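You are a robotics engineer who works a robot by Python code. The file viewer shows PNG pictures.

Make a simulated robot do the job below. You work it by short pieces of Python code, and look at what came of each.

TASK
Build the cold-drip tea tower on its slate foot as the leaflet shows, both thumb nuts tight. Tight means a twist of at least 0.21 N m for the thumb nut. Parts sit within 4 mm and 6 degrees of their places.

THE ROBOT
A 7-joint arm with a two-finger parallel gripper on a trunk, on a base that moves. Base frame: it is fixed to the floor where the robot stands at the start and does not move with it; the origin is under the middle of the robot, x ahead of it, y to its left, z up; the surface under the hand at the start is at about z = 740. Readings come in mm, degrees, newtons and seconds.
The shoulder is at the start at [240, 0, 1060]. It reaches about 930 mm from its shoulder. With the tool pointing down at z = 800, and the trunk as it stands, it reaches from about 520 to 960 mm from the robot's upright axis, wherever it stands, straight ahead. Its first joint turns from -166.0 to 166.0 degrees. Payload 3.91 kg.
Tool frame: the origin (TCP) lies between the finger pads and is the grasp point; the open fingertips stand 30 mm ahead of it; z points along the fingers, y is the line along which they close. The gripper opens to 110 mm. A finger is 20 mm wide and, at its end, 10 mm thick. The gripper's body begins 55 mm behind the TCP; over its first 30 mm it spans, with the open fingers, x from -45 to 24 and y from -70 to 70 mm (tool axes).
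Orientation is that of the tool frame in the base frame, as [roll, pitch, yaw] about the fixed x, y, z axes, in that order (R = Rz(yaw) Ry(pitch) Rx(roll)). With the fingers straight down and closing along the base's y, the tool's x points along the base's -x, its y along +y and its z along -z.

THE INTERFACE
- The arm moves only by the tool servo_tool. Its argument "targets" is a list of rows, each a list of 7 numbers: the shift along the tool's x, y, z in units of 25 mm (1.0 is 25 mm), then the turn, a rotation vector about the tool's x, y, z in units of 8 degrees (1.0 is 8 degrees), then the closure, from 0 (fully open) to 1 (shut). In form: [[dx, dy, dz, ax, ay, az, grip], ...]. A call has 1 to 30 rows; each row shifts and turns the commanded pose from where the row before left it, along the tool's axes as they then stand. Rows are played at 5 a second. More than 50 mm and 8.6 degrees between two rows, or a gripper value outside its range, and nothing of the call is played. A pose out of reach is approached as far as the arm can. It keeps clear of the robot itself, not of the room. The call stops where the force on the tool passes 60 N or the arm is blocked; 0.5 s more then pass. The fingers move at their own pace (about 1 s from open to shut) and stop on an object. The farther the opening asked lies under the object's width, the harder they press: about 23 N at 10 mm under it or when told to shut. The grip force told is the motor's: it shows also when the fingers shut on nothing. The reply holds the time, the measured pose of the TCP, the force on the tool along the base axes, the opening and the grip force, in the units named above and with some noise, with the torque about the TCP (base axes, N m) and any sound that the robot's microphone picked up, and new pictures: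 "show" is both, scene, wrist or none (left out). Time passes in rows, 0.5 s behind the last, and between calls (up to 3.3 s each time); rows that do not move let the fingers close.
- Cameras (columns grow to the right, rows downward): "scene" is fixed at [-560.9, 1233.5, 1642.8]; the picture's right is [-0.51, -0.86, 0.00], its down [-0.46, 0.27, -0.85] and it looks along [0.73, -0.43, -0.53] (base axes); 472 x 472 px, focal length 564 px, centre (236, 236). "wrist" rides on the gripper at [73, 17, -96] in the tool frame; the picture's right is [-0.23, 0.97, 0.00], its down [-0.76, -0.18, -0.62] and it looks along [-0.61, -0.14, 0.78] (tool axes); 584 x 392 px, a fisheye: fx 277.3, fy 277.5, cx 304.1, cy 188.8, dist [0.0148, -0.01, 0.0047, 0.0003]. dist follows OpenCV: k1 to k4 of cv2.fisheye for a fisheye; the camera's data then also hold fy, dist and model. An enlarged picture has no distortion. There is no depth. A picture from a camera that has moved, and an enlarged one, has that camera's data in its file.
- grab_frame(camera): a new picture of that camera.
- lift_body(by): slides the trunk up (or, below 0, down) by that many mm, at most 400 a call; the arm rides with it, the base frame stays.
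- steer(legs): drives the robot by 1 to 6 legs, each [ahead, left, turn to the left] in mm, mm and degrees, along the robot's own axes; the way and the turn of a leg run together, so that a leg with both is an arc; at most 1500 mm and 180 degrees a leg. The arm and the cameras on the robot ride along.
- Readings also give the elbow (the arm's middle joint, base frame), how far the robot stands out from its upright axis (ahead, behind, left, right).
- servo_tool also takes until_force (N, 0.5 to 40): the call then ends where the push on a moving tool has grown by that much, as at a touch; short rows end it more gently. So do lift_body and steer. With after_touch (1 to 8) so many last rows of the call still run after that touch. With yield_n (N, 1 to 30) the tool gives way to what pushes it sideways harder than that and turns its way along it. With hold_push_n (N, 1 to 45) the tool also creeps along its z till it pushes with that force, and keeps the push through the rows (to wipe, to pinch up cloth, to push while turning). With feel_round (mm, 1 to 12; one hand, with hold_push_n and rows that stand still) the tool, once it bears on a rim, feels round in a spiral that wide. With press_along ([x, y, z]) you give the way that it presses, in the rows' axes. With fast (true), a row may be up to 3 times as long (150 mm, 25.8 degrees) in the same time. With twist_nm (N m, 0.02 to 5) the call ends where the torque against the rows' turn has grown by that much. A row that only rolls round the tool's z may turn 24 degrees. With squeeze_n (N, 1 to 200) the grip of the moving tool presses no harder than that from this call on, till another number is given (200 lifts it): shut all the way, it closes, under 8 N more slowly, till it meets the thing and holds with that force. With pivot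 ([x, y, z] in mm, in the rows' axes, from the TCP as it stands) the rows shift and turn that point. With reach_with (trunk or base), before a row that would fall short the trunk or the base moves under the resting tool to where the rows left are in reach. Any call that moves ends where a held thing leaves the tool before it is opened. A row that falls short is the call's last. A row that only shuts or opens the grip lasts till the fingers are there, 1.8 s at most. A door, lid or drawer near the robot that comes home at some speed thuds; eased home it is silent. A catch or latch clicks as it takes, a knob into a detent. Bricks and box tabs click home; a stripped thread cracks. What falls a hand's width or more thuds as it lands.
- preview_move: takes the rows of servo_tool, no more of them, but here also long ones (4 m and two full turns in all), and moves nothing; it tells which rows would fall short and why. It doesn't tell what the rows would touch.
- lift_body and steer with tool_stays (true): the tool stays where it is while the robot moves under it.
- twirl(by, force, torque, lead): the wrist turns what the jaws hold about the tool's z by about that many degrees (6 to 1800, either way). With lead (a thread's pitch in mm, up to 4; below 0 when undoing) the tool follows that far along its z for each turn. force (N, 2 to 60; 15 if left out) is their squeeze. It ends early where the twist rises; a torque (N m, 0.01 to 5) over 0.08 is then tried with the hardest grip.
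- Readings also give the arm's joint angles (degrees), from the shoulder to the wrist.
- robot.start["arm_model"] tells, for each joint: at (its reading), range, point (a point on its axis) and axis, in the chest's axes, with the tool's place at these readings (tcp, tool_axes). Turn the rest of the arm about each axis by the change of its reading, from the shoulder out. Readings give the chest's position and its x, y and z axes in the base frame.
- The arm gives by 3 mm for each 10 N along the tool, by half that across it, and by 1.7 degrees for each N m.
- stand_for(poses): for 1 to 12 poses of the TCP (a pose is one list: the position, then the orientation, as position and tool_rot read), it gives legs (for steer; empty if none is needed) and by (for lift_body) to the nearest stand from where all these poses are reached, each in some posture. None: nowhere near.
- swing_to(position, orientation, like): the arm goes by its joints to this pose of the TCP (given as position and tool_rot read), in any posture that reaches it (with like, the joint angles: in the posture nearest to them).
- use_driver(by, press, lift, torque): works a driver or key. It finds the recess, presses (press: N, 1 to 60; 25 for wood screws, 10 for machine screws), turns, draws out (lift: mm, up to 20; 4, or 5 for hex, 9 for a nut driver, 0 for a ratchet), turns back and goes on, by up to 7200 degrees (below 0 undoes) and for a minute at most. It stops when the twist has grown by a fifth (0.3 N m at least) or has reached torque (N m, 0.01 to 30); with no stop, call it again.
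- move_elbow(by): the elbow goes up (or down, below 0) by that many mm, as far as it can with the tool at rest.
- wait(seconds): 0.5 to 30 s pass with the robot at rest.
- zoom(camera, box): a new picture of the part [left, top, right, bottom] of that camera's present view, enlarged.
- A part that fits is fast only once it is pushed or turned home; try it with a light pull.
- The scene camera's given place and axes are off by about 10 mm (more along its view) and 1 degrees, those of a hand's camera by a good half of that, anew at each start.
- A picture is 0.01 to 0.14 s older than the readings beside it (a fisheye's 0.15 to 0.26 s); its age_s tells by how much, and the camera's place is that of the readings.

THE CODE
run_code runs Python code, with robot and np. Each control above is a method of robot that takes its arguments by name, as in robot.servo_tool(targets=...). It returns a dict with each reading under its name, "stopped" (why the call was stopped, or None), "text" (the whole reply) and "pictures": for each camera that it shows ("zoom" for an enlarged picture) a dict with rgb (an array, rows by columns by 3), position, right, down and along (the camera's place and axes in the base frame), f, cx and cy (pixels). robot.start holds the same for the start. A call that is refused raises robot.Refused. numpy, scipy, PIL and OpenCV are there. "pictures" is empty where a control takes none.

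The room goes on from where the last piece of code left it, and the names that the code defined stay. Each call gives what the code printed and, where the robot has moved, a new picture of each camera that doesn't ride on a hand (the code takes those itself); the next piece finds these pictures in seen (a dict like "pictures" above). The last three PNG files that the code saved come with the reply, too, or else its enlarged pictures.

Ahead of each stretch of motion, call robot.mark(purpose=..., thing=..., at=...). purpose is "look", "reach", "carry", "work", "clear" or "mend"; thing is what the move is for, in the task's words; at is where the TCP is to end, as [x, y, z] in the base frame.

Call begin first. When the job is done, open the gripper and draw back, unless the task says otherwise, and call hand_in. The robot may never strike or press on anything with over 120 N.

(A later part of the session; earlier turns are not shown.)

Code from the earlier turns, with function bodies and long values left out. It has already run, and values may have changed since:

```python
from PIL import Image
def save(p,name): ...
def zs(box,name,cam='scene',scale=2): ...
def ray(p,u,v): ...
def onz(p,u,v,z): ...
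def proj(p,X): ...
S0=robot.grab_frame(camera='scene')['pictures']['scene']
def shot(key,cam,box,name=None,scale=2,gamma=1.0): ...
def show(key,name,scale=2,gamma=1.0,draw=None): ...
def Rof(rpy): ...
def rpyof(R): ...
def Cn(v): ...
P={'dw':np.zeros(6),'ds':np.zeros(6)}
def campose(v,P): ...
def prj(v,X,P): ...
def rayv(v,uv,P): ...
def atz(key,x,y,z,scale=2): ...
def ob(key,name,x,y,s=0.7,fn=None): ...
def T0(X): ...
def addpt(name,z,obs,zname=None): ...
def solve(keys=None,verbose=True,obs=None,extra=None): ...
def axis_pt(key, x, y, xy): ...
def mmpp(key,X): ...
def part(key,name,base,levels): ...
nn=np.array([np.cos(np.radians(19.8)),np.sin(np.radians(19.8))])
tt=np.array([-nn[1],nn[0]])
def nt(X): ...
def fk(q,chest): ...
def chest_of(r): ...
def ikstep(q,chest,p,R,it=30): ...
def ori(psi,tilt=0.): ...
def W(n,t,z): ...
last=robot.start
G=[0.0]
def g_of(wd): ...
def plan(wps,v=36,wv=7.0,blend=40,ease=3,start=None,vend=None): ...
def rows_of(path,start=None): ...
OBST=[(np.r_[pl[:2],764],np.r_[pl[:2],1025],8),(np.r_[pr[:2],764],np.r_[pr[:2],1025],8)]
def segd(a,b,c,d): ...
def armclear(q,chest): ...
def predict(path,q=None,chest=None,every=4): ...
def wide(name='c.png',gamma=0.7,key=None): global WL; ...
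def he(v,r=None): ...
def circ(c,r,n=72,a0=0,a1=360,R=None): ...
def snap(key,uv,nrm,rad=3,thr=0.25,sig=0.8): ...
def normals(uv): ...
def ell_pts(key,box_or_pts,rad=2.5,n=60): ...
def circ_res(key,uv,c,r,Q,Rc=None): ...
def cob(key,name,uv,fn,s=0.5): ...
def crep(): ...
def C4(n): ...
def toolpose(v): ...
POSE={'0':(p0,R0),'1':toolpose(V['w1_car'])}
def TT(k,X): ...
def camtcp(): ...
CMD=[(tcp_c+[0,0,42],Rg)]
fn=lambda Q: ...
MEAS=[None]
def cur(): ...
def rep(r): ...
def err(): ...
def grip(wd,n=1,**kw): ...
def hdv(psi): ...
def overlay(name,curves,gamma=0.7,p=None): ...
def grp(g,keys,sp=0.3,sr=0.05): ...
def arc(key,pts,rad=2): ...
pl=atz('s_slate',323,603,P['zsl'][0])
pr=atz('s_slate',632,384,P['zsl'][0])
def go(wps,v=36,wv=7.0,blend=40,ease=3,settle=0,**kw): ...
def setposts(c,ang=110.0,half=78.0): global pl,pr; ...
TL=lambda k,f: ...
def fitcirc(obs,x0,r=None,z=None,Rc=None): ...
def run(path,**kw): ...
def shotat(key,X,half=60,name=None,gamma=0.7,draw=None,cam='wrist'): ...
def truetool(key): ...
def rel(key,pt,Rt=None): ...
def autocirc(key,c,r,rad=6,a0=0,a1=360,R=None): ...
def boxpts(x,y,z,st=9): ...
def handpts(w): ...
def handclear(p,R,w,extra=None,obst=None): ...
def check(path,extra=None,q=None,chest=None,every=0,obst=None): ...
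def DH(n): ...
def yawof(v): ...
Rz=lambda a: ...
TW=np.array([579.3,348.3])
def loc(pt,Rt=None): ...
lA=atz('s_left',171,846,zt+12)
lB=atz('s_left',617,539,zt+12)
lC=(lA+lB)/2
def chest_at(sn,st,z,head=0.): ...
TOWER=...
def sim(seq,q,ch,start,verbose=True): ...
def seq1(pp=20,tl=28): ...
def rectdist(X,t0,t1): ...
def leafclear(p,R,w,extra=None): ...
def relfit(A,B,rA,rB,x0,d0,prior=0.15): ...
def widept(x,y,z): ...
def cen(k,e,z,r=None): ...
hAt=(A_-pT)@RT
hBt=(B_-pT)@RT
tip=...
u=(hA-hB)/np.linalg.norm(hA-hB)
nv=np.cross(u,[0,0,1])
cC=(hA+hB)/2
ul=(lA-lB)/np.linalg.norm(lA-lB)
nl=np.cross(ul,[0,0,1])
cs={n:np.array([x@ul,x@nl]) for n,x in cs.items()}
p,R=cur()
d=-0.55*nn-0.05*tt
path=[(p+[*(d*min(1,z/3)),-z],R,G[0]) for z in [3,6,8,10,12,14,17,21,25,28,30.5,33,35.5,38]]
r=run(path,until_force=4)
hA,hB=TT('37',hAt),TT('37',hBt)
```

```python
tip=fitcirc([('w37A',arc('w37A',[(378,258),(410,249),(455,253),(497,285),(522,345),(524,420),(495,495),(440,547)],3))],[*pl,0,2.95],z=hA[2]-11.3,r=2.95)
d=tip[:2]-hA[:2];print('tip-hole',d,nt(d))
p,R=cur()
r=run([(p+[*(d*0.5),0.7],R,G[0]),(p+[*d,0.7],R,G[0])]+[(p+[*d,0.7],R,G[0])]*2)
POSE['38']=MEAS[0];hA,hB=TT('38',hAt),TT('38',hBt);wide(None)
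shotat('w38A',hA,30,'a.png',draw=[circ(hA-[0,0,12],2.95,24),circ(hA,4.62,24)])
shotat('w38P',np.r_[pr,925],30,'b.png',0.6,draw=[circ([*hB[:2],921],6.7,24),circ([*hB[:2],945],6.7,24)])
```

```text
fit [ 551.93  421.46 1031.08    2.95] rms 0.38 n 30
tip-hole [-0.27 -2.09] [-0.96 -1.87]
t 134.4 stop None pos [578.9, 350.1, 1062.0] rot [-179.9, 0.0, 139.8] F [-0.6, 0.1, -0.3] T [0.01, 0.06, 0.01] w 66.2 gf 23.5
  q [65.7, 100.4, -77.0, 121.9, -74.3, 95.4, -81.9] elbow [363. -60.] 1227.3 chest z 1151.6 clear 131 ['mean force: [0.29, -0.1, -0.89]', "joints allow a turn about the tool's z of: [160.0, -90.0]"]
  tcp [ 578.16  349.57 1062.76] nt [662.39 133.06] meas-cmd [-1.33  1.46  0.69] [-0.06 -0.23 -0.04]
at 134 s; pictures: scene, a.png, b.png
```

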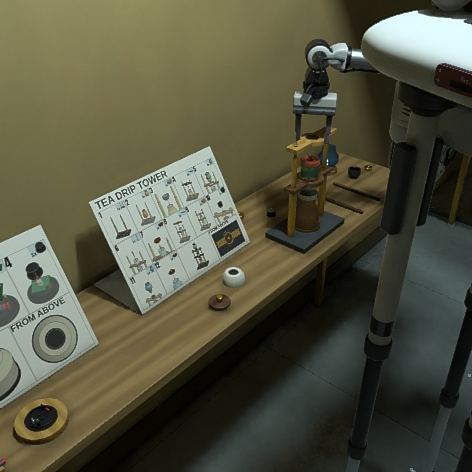

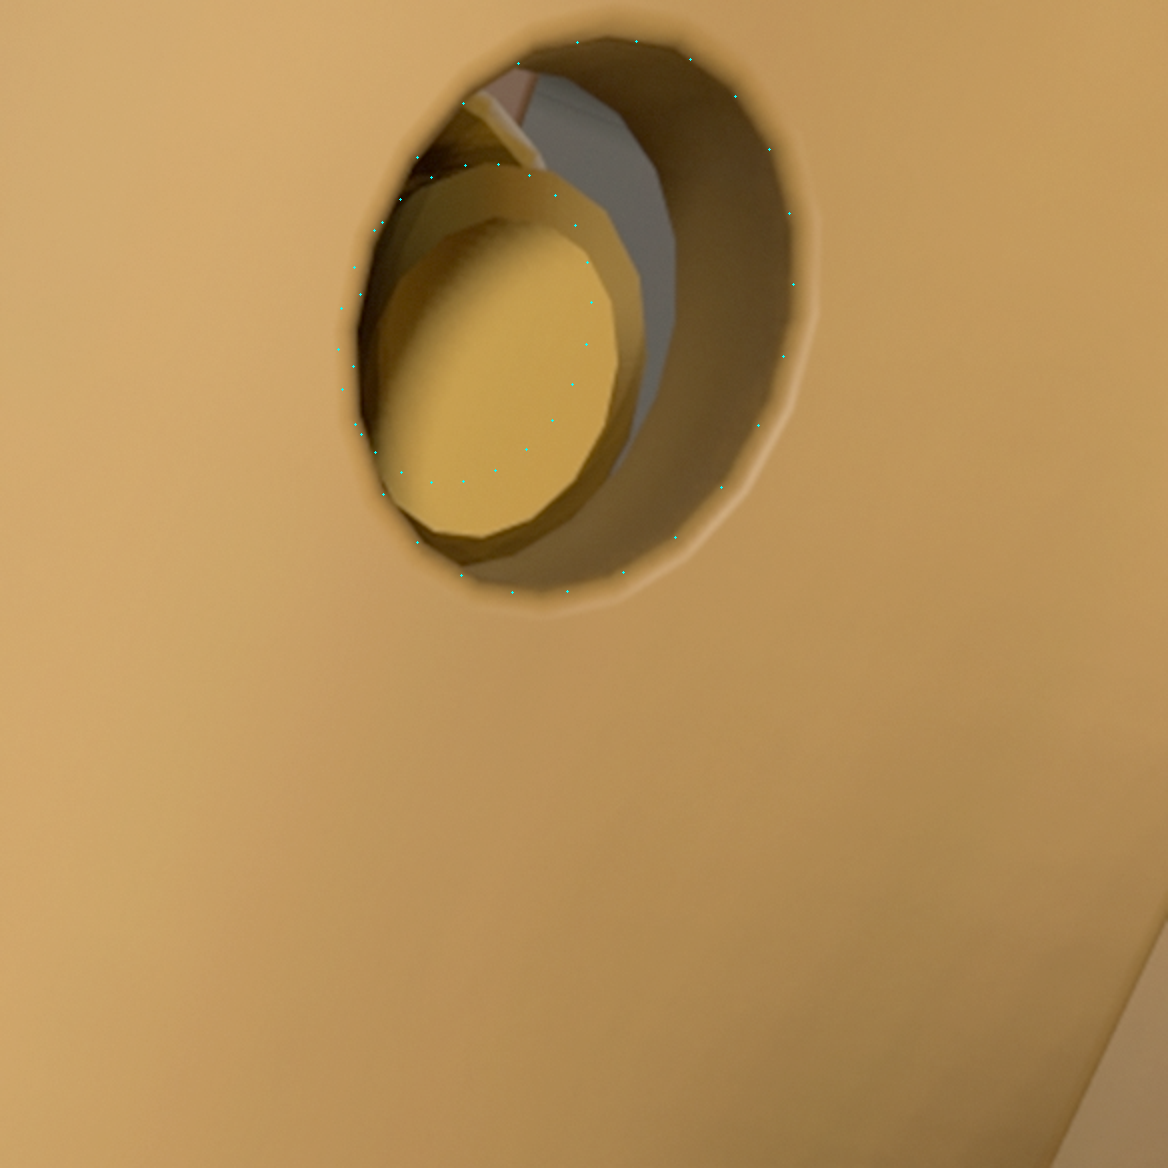

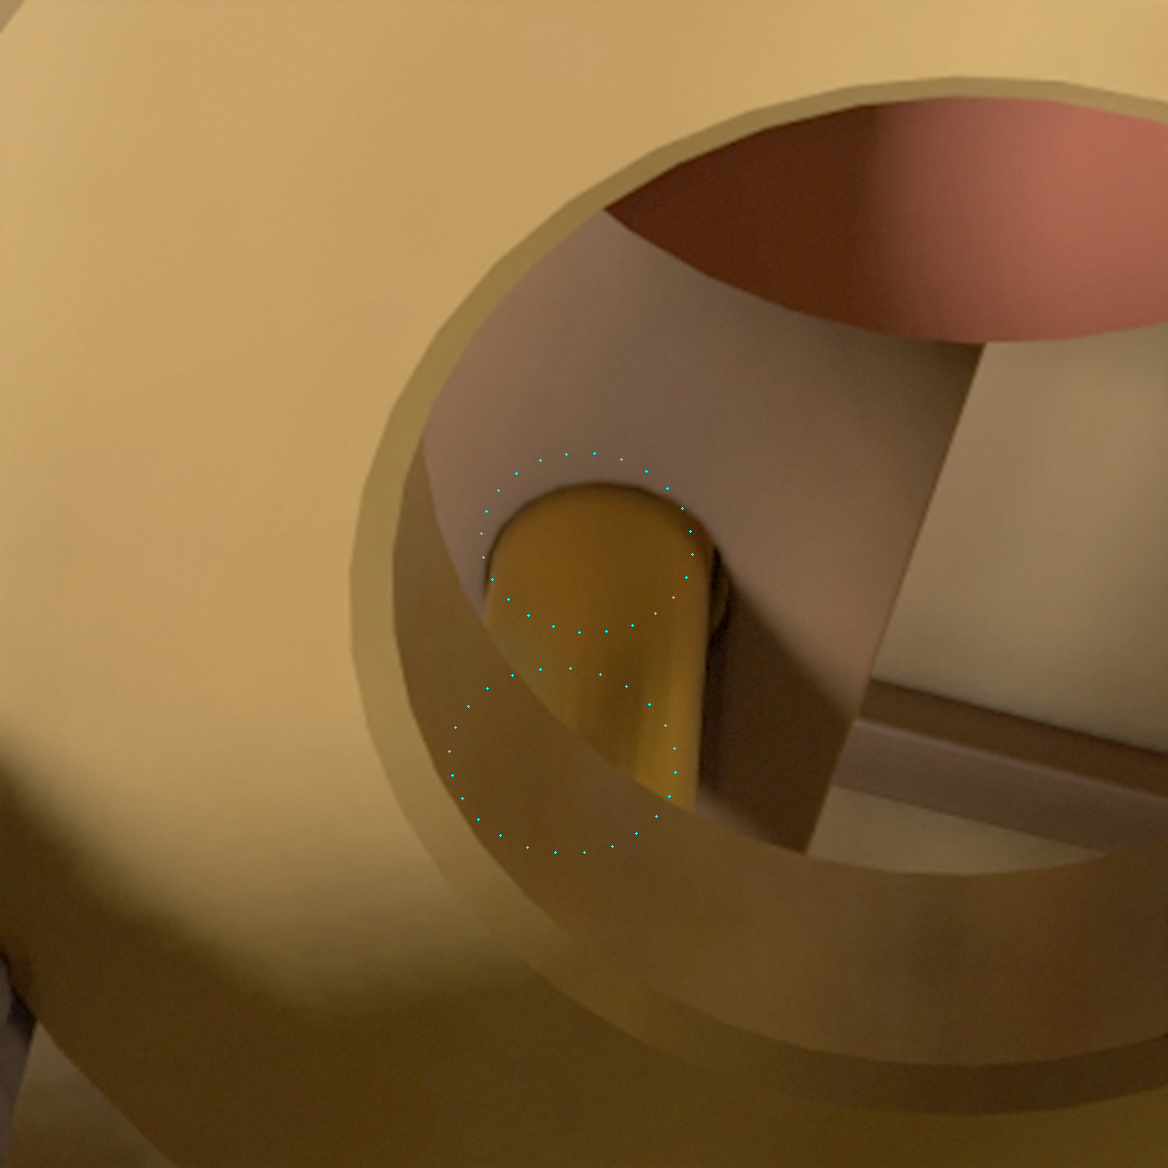

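```python
tip=fitcirc([('w38A',ell_pts('w38A',[(378,400),(395,300),(445,237),(500,217),(575,245),(612,310),(612,400),(560,495),(480,538),(410,518)],rad=3))],[*pl,0,2.95],z=hA[2]-12,r=2.95)
d=tip[:2]-hA[:2];print('tip-hole',d,nt(d))
p,R=cur()
path=[(p+[*d,-z],R,G[0]) for z in [0,1.2,2.5,4,6,9,13,17,20,22.5,25,27.5]]
r=run(path,until_force=4)
print('travel',MEAS[0][0][2]-POSE['38'][0][2],r['position'][2]-1062)
POSE['39']=MEAS[0];hA,hB=TT('39',hAt),TT('39',hBt)
wide();shotat('s39',np.r_[TW,1015],30,'b.png',0.6,cam='scene')
```

```text
fit [ 553.25  421.55 1031.7     2.95] rms 1.06 n 44
tip-hole [ 1.21 -0.34] [ 1.02 -0.73]
t 137.3 stop stopped in row 12: the force on the tool changed by as much as was asked; the commanded pose now lies on the row's line, as far along as the tool got pos [580.9, 348.4, 1040.0] rot [-179.9, 0.0, 139.8] F [-1.4, -0.1, 0.5] T [0.01, 0.01, -0.04] w 66.2 gf 23.4
  q [65.7, 98.9, -79.7, 122.6, -77.0, 93.9, -81.9] elbow [362. -62.] 1212.7 chest z 1151.5 clear 112 ["joints allow a turn about the tool's z of: [260.0, -90.0]", "stopped in row 12: the force on the tool changed by as much as was asked; the commanded pose now lies on the row's line, as far along as the tool got"]
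  tcp [ 578.87  348.02 1039.81] nt [662.54 131.36] meas-cmd [-1.82  0.25  0.  ] [-0.03 -0.19 -0.16]
travel -22.952765930366922 -22.0
at 137 s; pictures: scene, c.png, b.png
```

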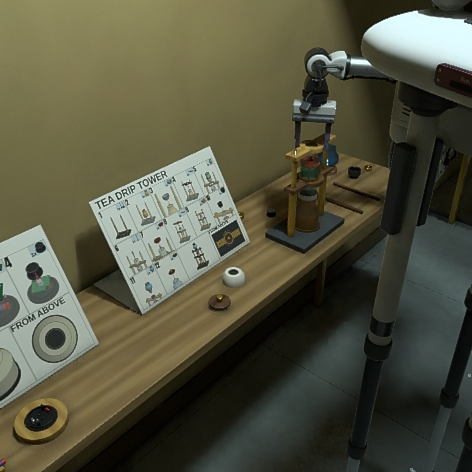

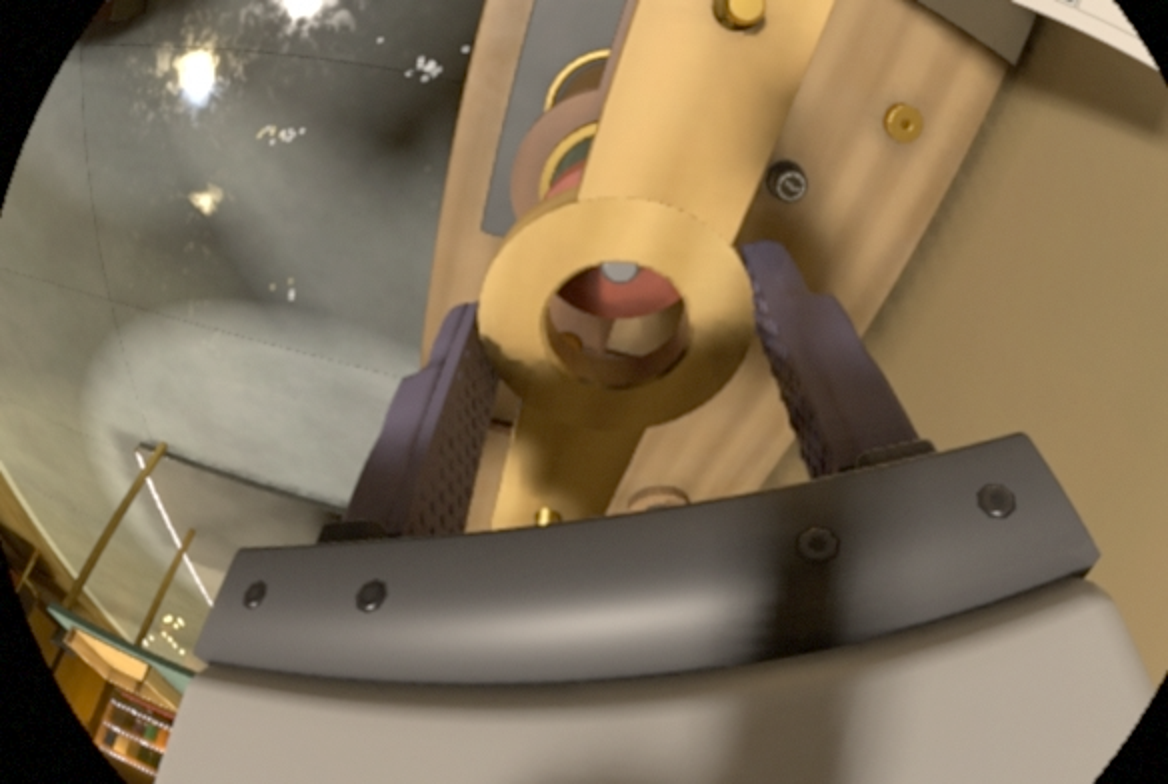

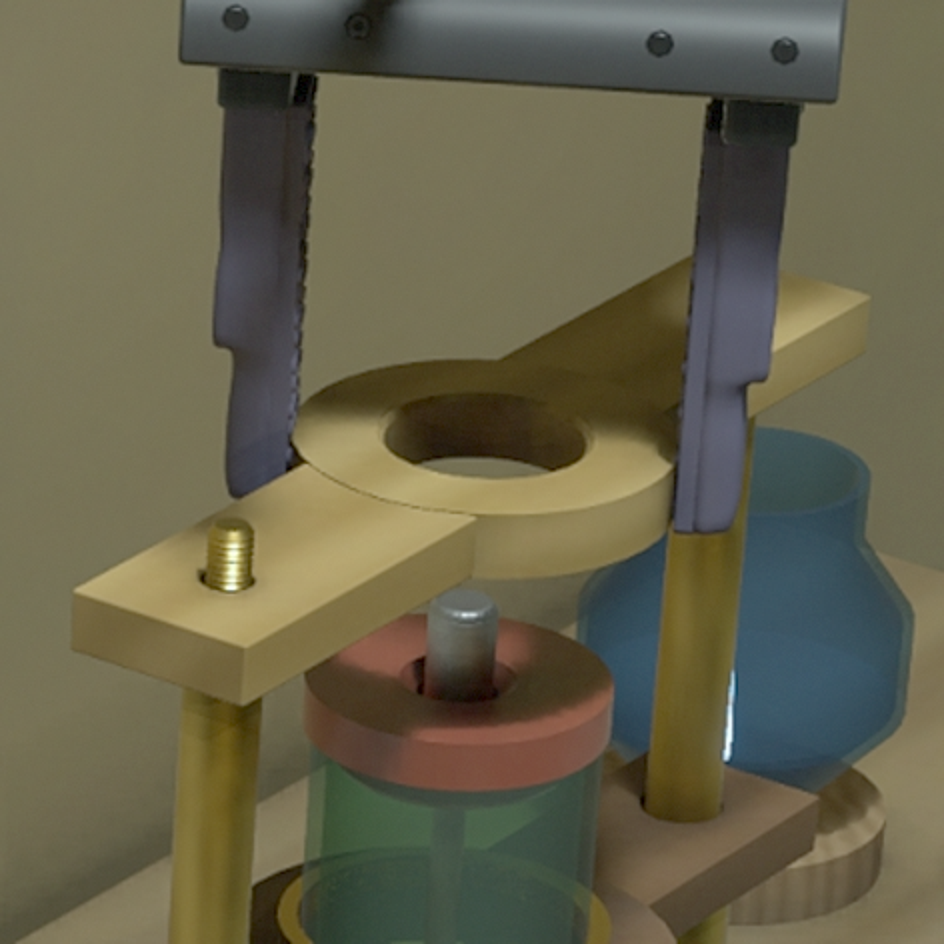

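```python
TOWER3=TOWER+[(np.r_[TW,940],np.r_[TW,1000],36),(np.r_[pl+5*tt,1015],np.r_[pr-5*tt,1015],19)]
OBST[:]=TOWER3
p,R=cur();ch=chest_of(last);q=np.array(last['joint angles']);q,_=ikstep(q,ch,np.r_[p[:2],1098],R)
print('shoulder now',nt(fk(q,ch)[2][1]))
N1=np.array([803.,-89,756]);N2=np.r_[P['nut2'][:2],756];CUP=np.array([786.,-10,773.5]);GLB=np.array([873.,41,835])
for sn,st in[(370,-130),(385,-150),(350,-150)]:
    ch3=chest_at(sn,st,1150);dsh=ch3[0]-ch[0];print('shoulder',sn,st,'shift',dsh,'hand after drive',nt(p+dsh))
    n1=N1+[0,0,19];n2=N2+[0,0,19]
    sim([('nut1',[(n1+[0,0,80],ori(-35,0)),(n1,None)]),('R post',[(n1+[0,0,100],None),(W(670,-60,1095),ori(0,0)),(np.r_[pr,1095],ori(20,0)),(np.r_[pr,1055],None)]),
         ('nut2',[(np.r_[pr,1095],None),(W(835,170,1060),ori(20,0)),(n2+[0,0,150],ori(20,0)),(n2,None)]),
         ('L post',[(n2+[0,0,150],None),(W(790,205,1090),None),(np.r_[pl,1095],None),(np.r_[pl,1055],None)]),
         ('cup',[(np.r_[pl,1100],None),(W(690,-60,1090),ori(0,0)),(CUP+[0,0,90],ori(-10,0)),(CUP+[0,0,14],None)]),
         ('cup pl',[(CUP+[0,0,100],None),(W(690,-60,1110),ori(10,0)),(np.r_[TW,1110],ori(20,0)),(np.r_[TW,1055],None)]),
         ('globe',[(np.r_[TW,1110],None),(W(740,-70,1090),ori(10,0)),(GLB+[0,0,100],ori(0,0)),(GLB+[0,0,16],None)]),
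         ('globe pl',[(GLB+[0,0,130],None),(W(740,-60,1190),ori(10,0)),(np.r_[TW,1190],ori(20,0)),(np.r_[TW,1140],None)])],q,ch3,(np.r_[p[:2],1098]+dsh,R))
```

```text
shoulder now [298.94 288.61]
shoulder 370 -130 shift [ 208.66 -370.18   -1.5 ] hand after drive [ 735.1  -288.47]
nut1       q [  71.   80. -110.  113. -108.   77.  -98.] elbow [ 400. -482.] 1073 minclear 285 err 0.000 lim j6 17
R post     q [ 17. 105. -77. 131. -70.  90. -84.] elbow [ 669. -308.] 1251 minclear 108 err 0.000 lim j4 10
nut2       q [ -17.   82. -106.   74.  -94.   73. -108.] elbow [ 726. -116.] 1089 minclear 51 err 0.000 lim j4 16
L post     q [-11. 107. -84. 112. -72.  89. -77.] elbow [ 715. -149.] 1257 minclear 52 err 0.000 lim j2 15
cup        q [  63.   79. -109.  119. -109.   79. -110.] elbow [ 445. -475.] 1071 minclear 114 err 0.000 lim j4 12
cup pl     q [  3. 108. -81. 123. -71.  87. -79.] elbow [ 699. -228.] 1264 minclear 106 err 0.000 lim j4 13
globe      q [  49.   83.  -99.  106.  -99.   83. -122.] elbow [ 533. -450.] 1104 minclear 112 err 0.000 lim j2 14
globe pl   q [  5. 118. -74. 117. -59.  90. -84.] elbow [ 671. -230.] 1325 minclear 191 err 0.000 lim j2 5
shoulder 385 -150 shift [ 229.55 -383.92   -1.5 ] hand after drive [ 750.1  -308.47]
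nut1       q [  72.   80. -111.  118. -109.   77.  -95.] elbow [ 409. -503.] 1074 minclear 284 err 0.000 lim j6 17
R post     q [ 13. 106. -77. 131. -70.  89. -80.] elbow [ 694. -307.] 1254 minclear 108 err 0.000 lim j4 7
nut2       q [ -19.   82. -106.   74.  -94.   73. -105.] elbow [ 740. -121.] 1089 minclear 59 err 0.000 lim j4 16
L post     q [-15. 107. -85. 111. -72.  89. -74.] elbow [ 730. -146.] 1257 minclear 61 err 0.000 lim j2 15
cup        q [  63.   80. -110.  123. -110.   79. -106.] elbow [ 460. -495.] 1072 minclear 114 err 0.000 lim j4 10
cup pl     q [ -1. 108. -82. 122. -70.  87. -76.] elbow [ 719. -226.] 1266 minclear 106 err 0.000 lim j4 10
globe      q [  49.   84. -100.  110.  -99.   83. -118.] elbow [ 547. -470.] 1104 minclear 112 err 0.000 lim j2 14
globe pl   q [  1. 118. -75. 116. -58.  90. -81.] elbow [ 690. -229.] 1328 minclear 191 err 0.000 lim j2 4
shoulder 350 -150 shift [ 196.62 -395.77   -1.5 ] hand after drive [ 715.1  -308.47]
nut1       q [  66.   80. -109.  112. -107.   76.  -95.] elbow [ 407. -499.] 1075 minclear 311 err 0.000 lim j6 17
R post     q [ 13. 104. -78. 126. -72.  91. -85.] elbow [ 662. -308.] 1243 minclear 108 err 0.000 lim j4 13
nut2       q [ -21.   80. -103.   65.  -93.   74. -112.] elbow [ 703. -107.] 1082 minclear 34 err 0.000 lim j2 18
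L post     q [-14. 105. -85. 106. -74.  91. -79.] elbow [ 699. -150.] 1246 minclear 36 err 0.000 lim j2 17
cup        q [  58.   79. -108.  117. -108.   79. -108.] elbow [ 454. -488.] 1072 minclear 114 err 0.000 lim j4 16
cup pl     q [ -1. 106. -82. 117. -72.  89. -81.] elbow [ 688. -229.] 1253 minclear 106 err 0.000 lim j2 15
globe      q [  44.   83.  -98.  102.  -98.   83. -121.] elbow [ 537. -456.] 1103 minclear 112 err 0.000 lim j2 15
globe pl   q [  0. 115. -76. 111. -62.  93. -85.] elbow [ 664. -229.] 1311 minclear 191 err 0.000 lim j2 7
at 137 s; pictures: none, as the robot has not moved
```

```python
import inspect
print(last['text'])
print(CMD[0], G, MEAS[0])
wide()
```

```text
time_s: 137.3
position: [580.9, 348.4, 1040.0]
tool_rot: [-179.9, 0.0, 139.8]
ft_force: [-1.4, -0.1, 0.5]
wrist_torque: [0.01, 0.01, -0.04]
gripper_width: 66.2
grasp_force: 23.4
joint angles: [65.7, 98.9, -79.7, 122.6, -77.0, 93.9, -81.9]
elbow: [361.6, 64.4, 1212.7]
joints allow a turn about the tool's z of: [260.0, -90.0]
trunk travel left (down, up): [-667.0, 16.0]
robot x, y, heading: [-57.1, 370.2, -0.3]
stands out: [690.0, 340.0, 340.0, 377.0]
chest position: [83.5, 373.2, 1151.5]
chest axes: [[1.0, -0.0039, 0.0001], [0.0039, 1.0, 0.0], [-0.0001, 0.0, 1.0]]
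stopped in row 12: the force on the tool changed by as much as was asked; the commanded pose now lies on the row's line, as far along as the tool got
(array([ 580.7 ,  347.77, 1039.81]), array([[-0.77,  0.64, -0.  ],
       [ 0.64,  0.77,  0.  ],
       [ 0.  , -0.  , -1.  ]])) [0.5909090909090908] (array([ 578.87,  348.02, 1039.81]), array([[-0.76,  0.65, -0.  ],
       [ 0.65,  0.76, -0.  ],
       [ 0.  , -0.  , -1.  ]]))
at 137 s; pictures: c.png
```

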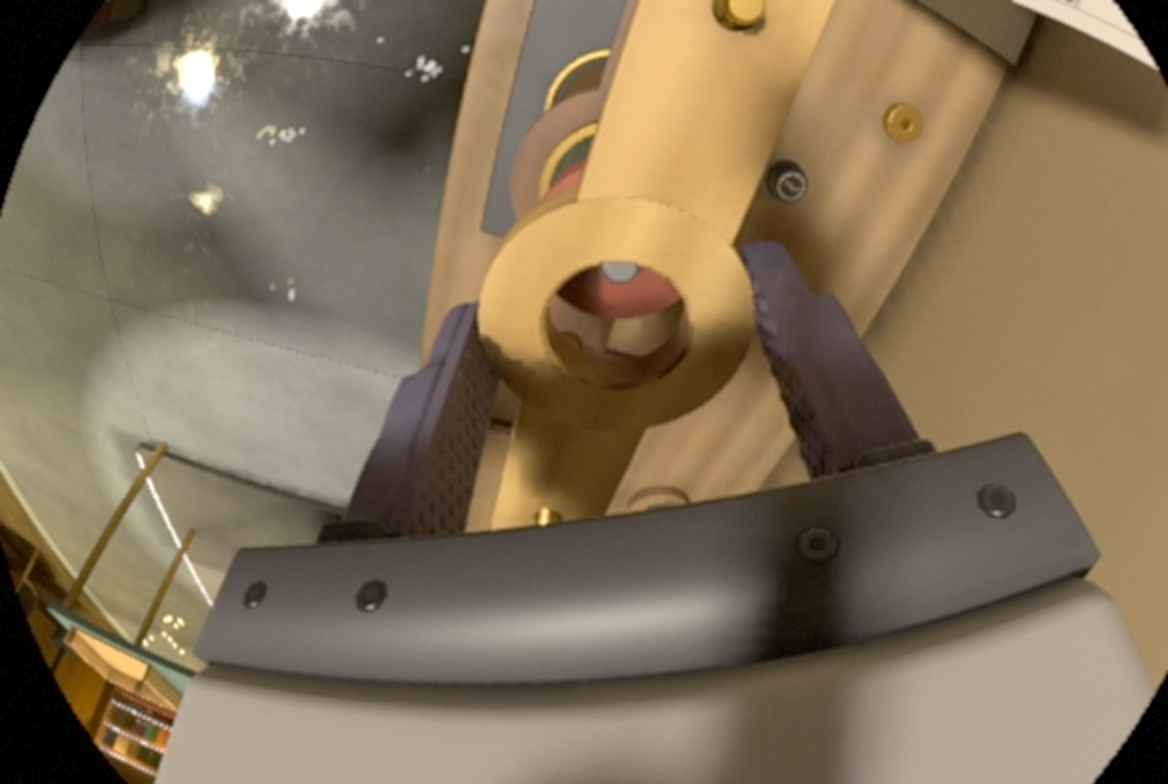

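```python
X=widept(787,180,745);print(X,nt(X))
shotat('k1',X,30,'a.png')
shotat('k2',np.r_[TW,900][:3] if len(TW)==2 else TW,110,'b.png',cam='scene')
print(N1,N2,CUP,GLB,pl,pr,TW)
print(OBST)
```

```text
[710.65 385.97 745.  ] [799.38 122.43]
[803. -89. 756.] [744.9  481.29 756.  ] [786.  -10.  773.5] [873.  41. 835.] [552.6  421.27] [606.   275.33] [579.3 348.3]
[(array([552.6 , 421.27, 764.  ]), array([ 552.6 ,  421.27, 1028.  ]), 6), (array([606.  , 275.33, 764.  ]), array([ 606.  ,  275.33, 1028.  ]), 6), (array([579.3, 348.3, 764. ]), array([579.3, 348.3, 945. ]), 42), (array([549.21, 430.68, 903.  ]), array([609.39, 265.92, 903.  ]), 18), (array([579.3, 348.3, 940. ]), array([ 579.3,  348.3, 1000. ]), 36), (array([ 550.9 ,  425.97, 1015.  ]), array([ 607.7 ,  270.63, 1015.  ]), 19)]
at 137 s; pictures: a.png, b.png
```

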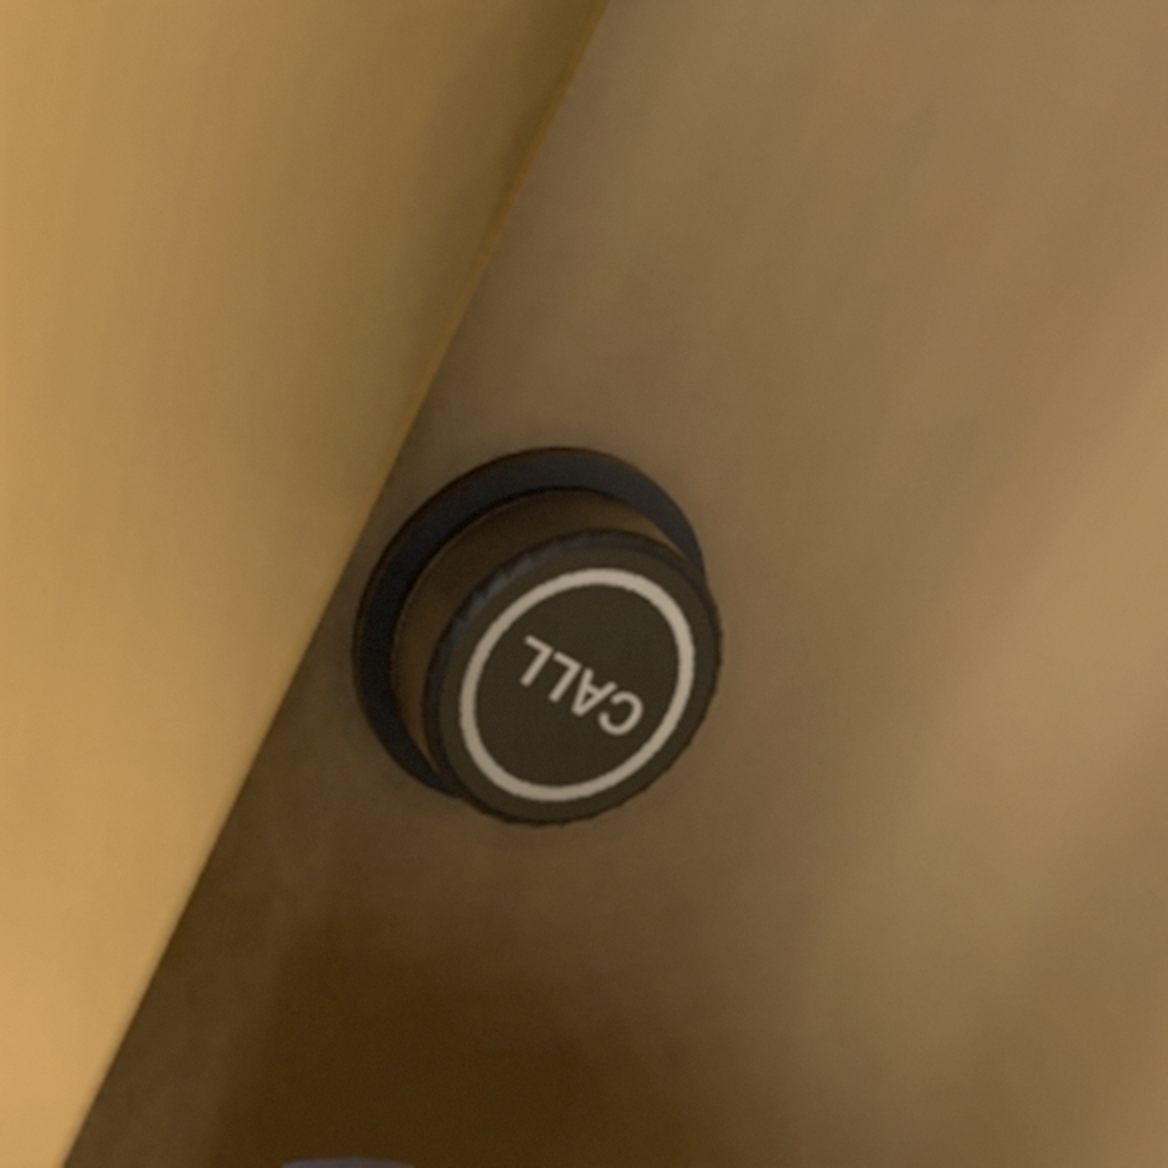

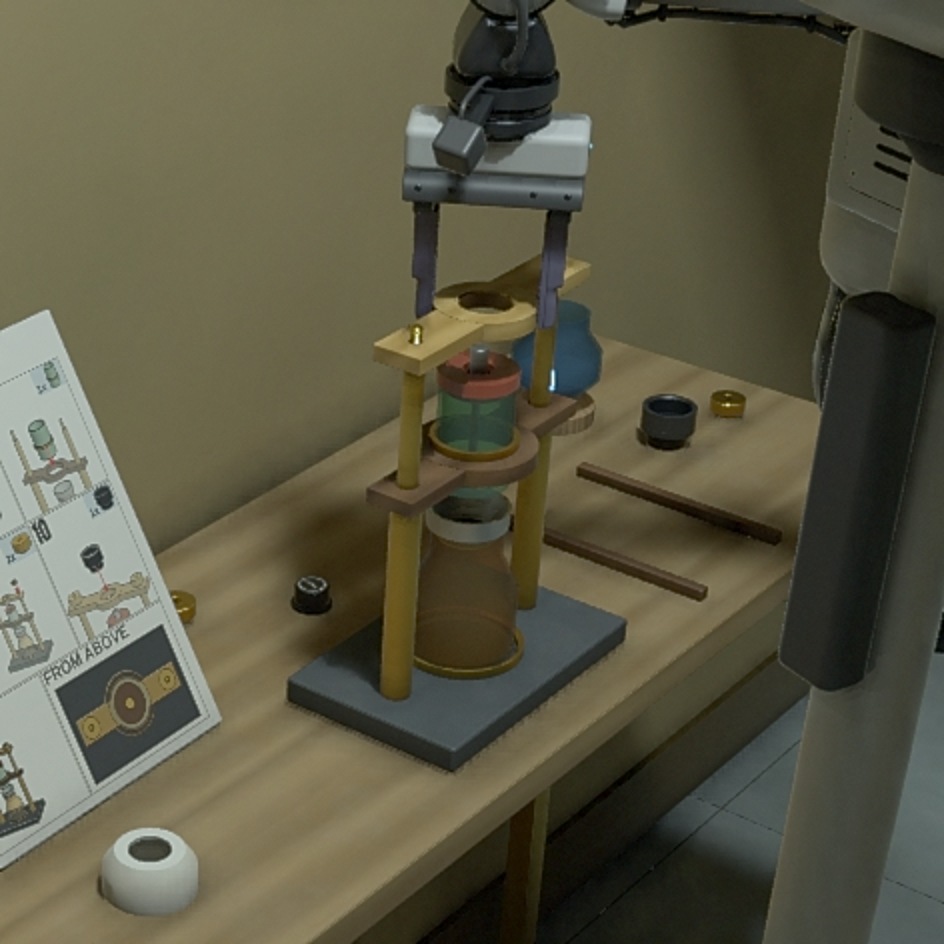

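```python
p,R=cur()
robot.mark(purpose='clear',thing='light shelf',at=[float(p[0]),float(p[1]),1098.])
r=grip(86,2)
print(r['gripper_width'],r['ft_force'],r['stopped'])
r=go([(p+[0,0,30],R,86),(np.r_[p[:2],1098],R,60)],v=25,blend=10,ease=2)
print(last['text'])
wide()
```

```text
t 138.3 stop None pos [580.9, 348.4, 1040.0] rot [-179.9, 0.0, 139.8] F [0.2, -0.2, 0.6] T [0.0, 0.01, -0.02] w 86.6 gf 0.0
  q [65.7, 98.9, -79.7, 122.6, -77.0, 93.9, -81.9] elbow [361. -63.] 1214.7 chest z 1151.6 clear 91 ['mean force: [-0.21, -0.24, 0.06]', "joints allow a turn about the tool's z of: [260.0, -90.0]"]
  tcp [ 578.87  348.02 1039.81] nt [662.53 131.36] meas-cmd [-1.83  0.25 -0.  ] [-0.03 -0.19 -0.16]
86.6 [0.2, -0.2, 0.6] None
t 139.8 stop None pos [579.2, 348.8, 1097.4] rot [-179.9, 0.1, 139.8] F [1.0, 0.0, 0.4] T [0.0, 0.01, -0.02] w 59.4 gf 0.1
  q [65.4, 102.8, -73.1, 119.5, -70.5, 98.0, -82.7] elbow [361. -58.] 1238.0 chest z 1151.6 clear 149 ["joints allow a turn about the tool's z of: [120.0, -90.0]"]
  tcp [ 578.55  347.77 1096.76] nt [662.14 131.23] meas-cmd [-2.15 -0.01 -1.24] [-0.03 -0.26 -0.1 ]
time_s: 139.8
position: [579.2, 348.8, 1097.4]
tool_rot: [-179.9, 0.1, 139.8]
ft_force: [1.0, 0.0, 0.4]
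wrist_torque: [0.0, 0.01, -0.02]
gripper_width: 59.4
grasp_force: 0.1
joint angles: [65.4, 102.8, -73.1, 119.5, -70.5, 98.0, -82.7]
elbow: [359.5, 68.1, 1238.0]
joints allow a turn about the tool's z of: [120.0, -90.0]
trunk travel left (down, up): [-667.0, 16.0]
robot x, y, heading: [-57.1, 370.2, -0.3]
stands out: [690.0, 340.0, 340.0, 371.0]
chest position: [83.6, 373.2, 1151.6]
chest axes: [[1.0, -0.0039, 0.0], [0.0039, 1.0, 0.0], [0.0, 0.0, 1.0]]
at 140 s; pictures: scene, c.png
```

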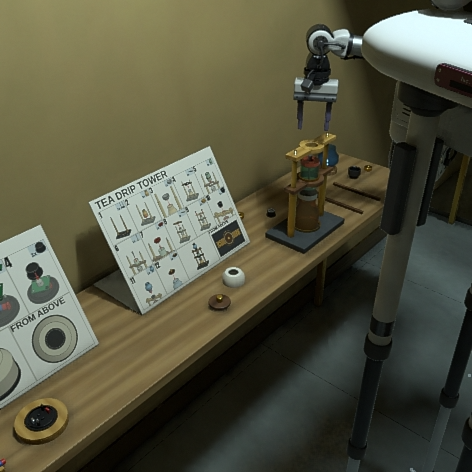

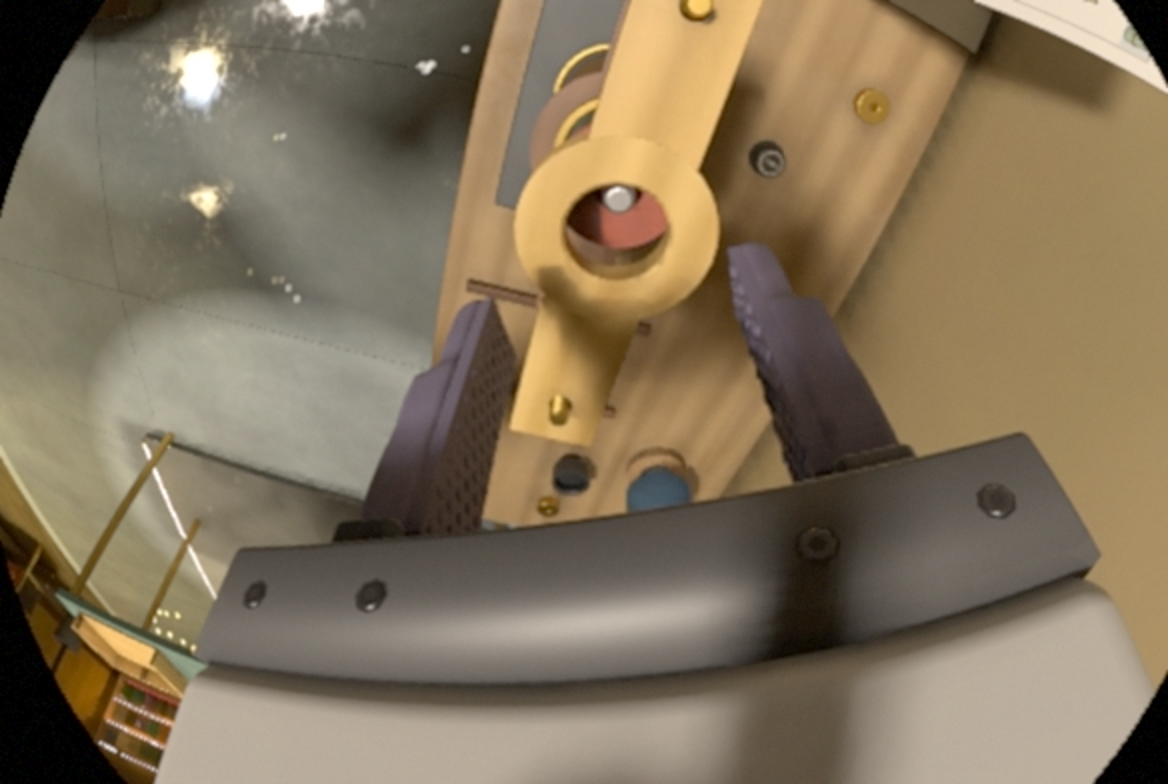

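```python
shotat('hs',np.r_[TW,1025],45,'b.png',cam='scene')
shotat('hw',np.r_[TW,1021],60,None)
im=robot.start['pictures']['scene']['rgb']
a=(255*(im/255.)**0.6).astype(np.uint8);I=Image.fromarray(a).resize((944,944),Image.BICUBIC)
from PIL import ImageDraw
d=ImageDraw.Draw(I)
q=dict(S0);c,R_=campose(S0,P);q.update(position=c,right=R_[:,0],down=R_[:,1],along=R_[:,2])
for cc,col in(((0,0),'cyan'),((152,0),'red')):
    uv=proj(q,circ(np.r_[cc,0],340,72))*2;d.line([tuple(x) for x in uv],fill=col)
uv=proj(q,np.array([W(548,t,0) for t in (-600,900)]))*2;d.line([tuple(x) for x in uv],fill='yellow')
I.save('a.png')
```

```text
at 140 s; pictures: b.png, a.png
```

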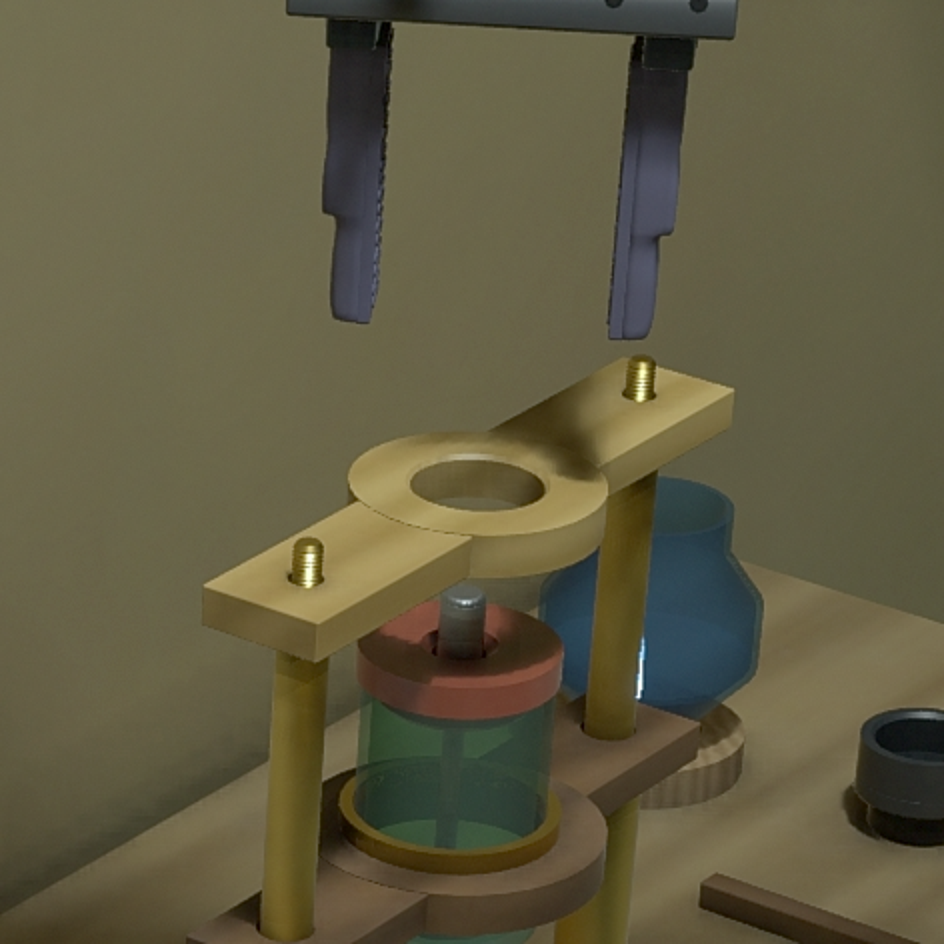

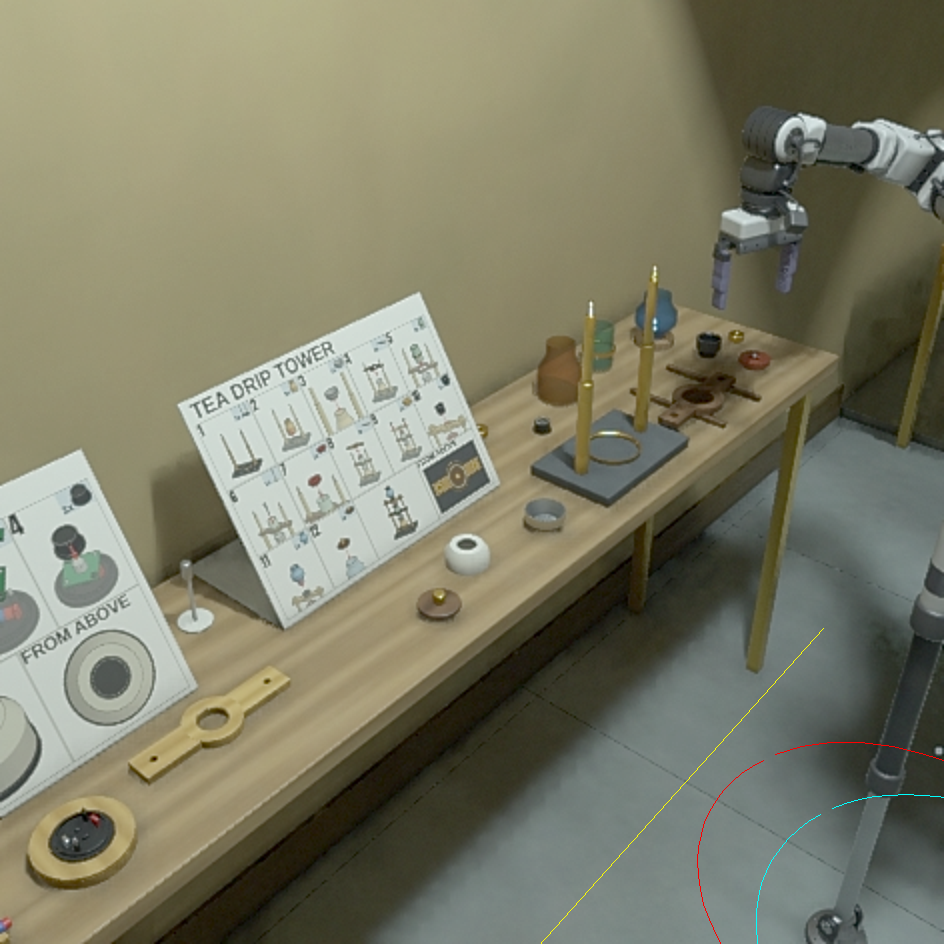

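```python
robot.mark(purpose='reach',thing='first thumb nut',at=[803.,-89.,775.])
r=rep(robot.steer(legs=[[209,-370,0]]));CMD[0]=MEAS[0]
print(r['text'])
wide()
```

```text
t 143.0 stop None pos [789.5, -25.0, 1096.7] rot [-179.9, 0.0, 139.2] F [0.1, -0.5, 0.6] T [0.07, -0.04, -0.02] w 59.4 gf 0.1
  q [65.4, 102.7, -73.1, 119.4, -70.5, 98.0, -82.7] elbow [ 431. -475.] 1242.0 chest z 1151.1 clear 283 []
time_s: 143.0
position: [789.5, -25.0, 1096.7]
tool_rot: [-179.9, 0.0, 139.2]
ft_force: [0.1, -0.5, 0.6]
wrist_torque: [0.07, -0.04, -0.02]
gripper_width: 59.4
grasp_force: 0.1
joint angles: [65.4, 102.7, -73.1, 119.4, -70.5, 98.0, -82.7]
elbow: [566.2, -301.1, 1242.0]
trunk travel left (down, up): [-667.0, 16.0]
robot x, y, heading: [155.3, 9.3, -0.7]
stands out: [690.0, 340.0, 340.0, 373.0]
chest position: [294.9, 6.0, 1151.1]
chest axes: [[0.9999, -0.0147, -0.0002], [0.0147, 0.9999, 0.0012], [0.0001, -0.0012, 1.0]]
at 143 s; pictures: scene, c.png
```

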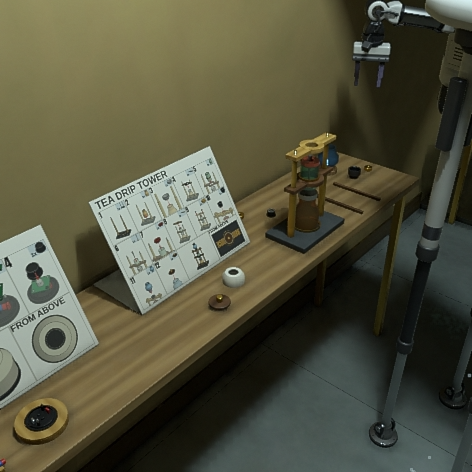

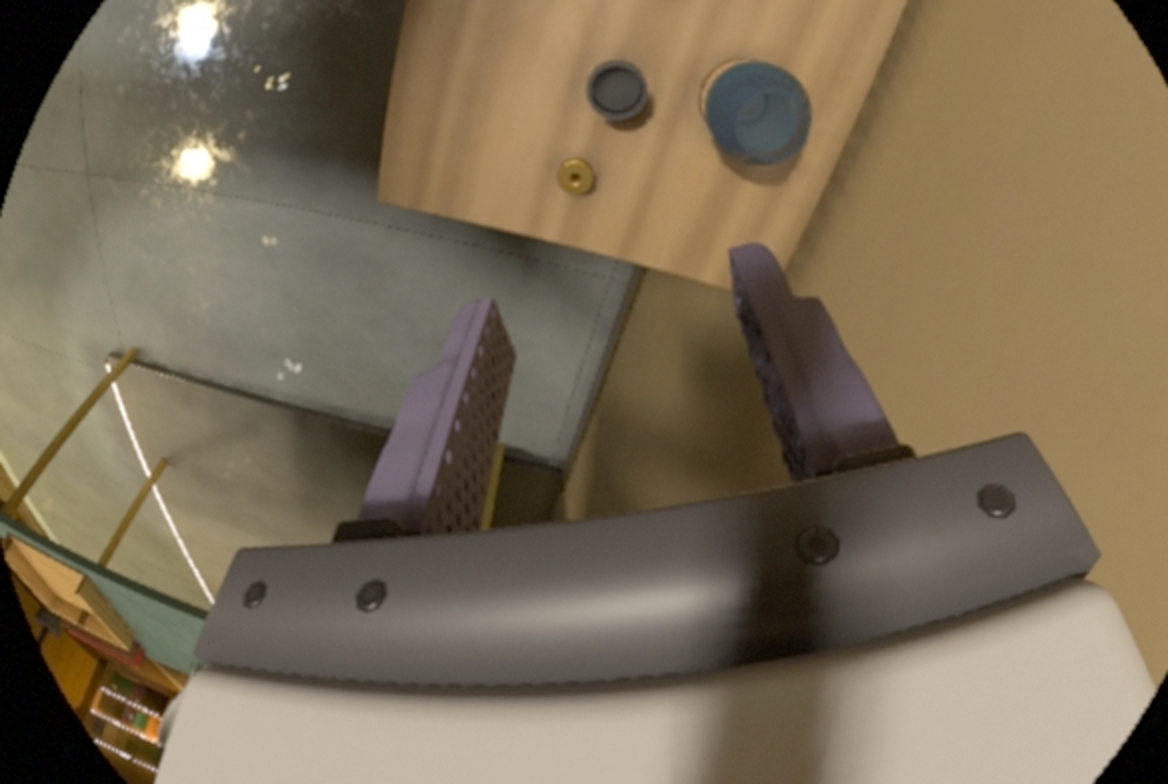

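```python
X=widept(576,176,756);print(X,nt(X))
Xc=widept(618,91,773.5);print(Xc)
shotat('n1a',X,25,'a.png')
shotat('n1s',N1,14,'b.png',cam='scene')
shotat('cupa',Xc,30,None)
Xg=widept(765,120,835);print(Xg)
shotat('glba',Xg,45,'c.png')
print(MEAS[0],CMD[0])
```

```text
[802.35 -93.45 756.  ] [ 723.26 -359.71]
[786.81 -15.29 773.5 ]
[866.16  35.36 835.  ]
(array([ 788.47,  -25.02, 1097.62]), array([[-0.76,  0.65,  0.  ],
       [ 0.65,  0.76,  0.  ],
       [ 0.  ,  0.  , -1.  ]])) (array([ 788.47,  -25.02, 1097.62]), array([[-0.76,  0.65,  0.  ],
       [ 0.65,  0.76,  0.  ],
       [ 0.  ,  0.  , -1.  ]]))
at 143 s; pictures: a.png, b.png, c.png
```

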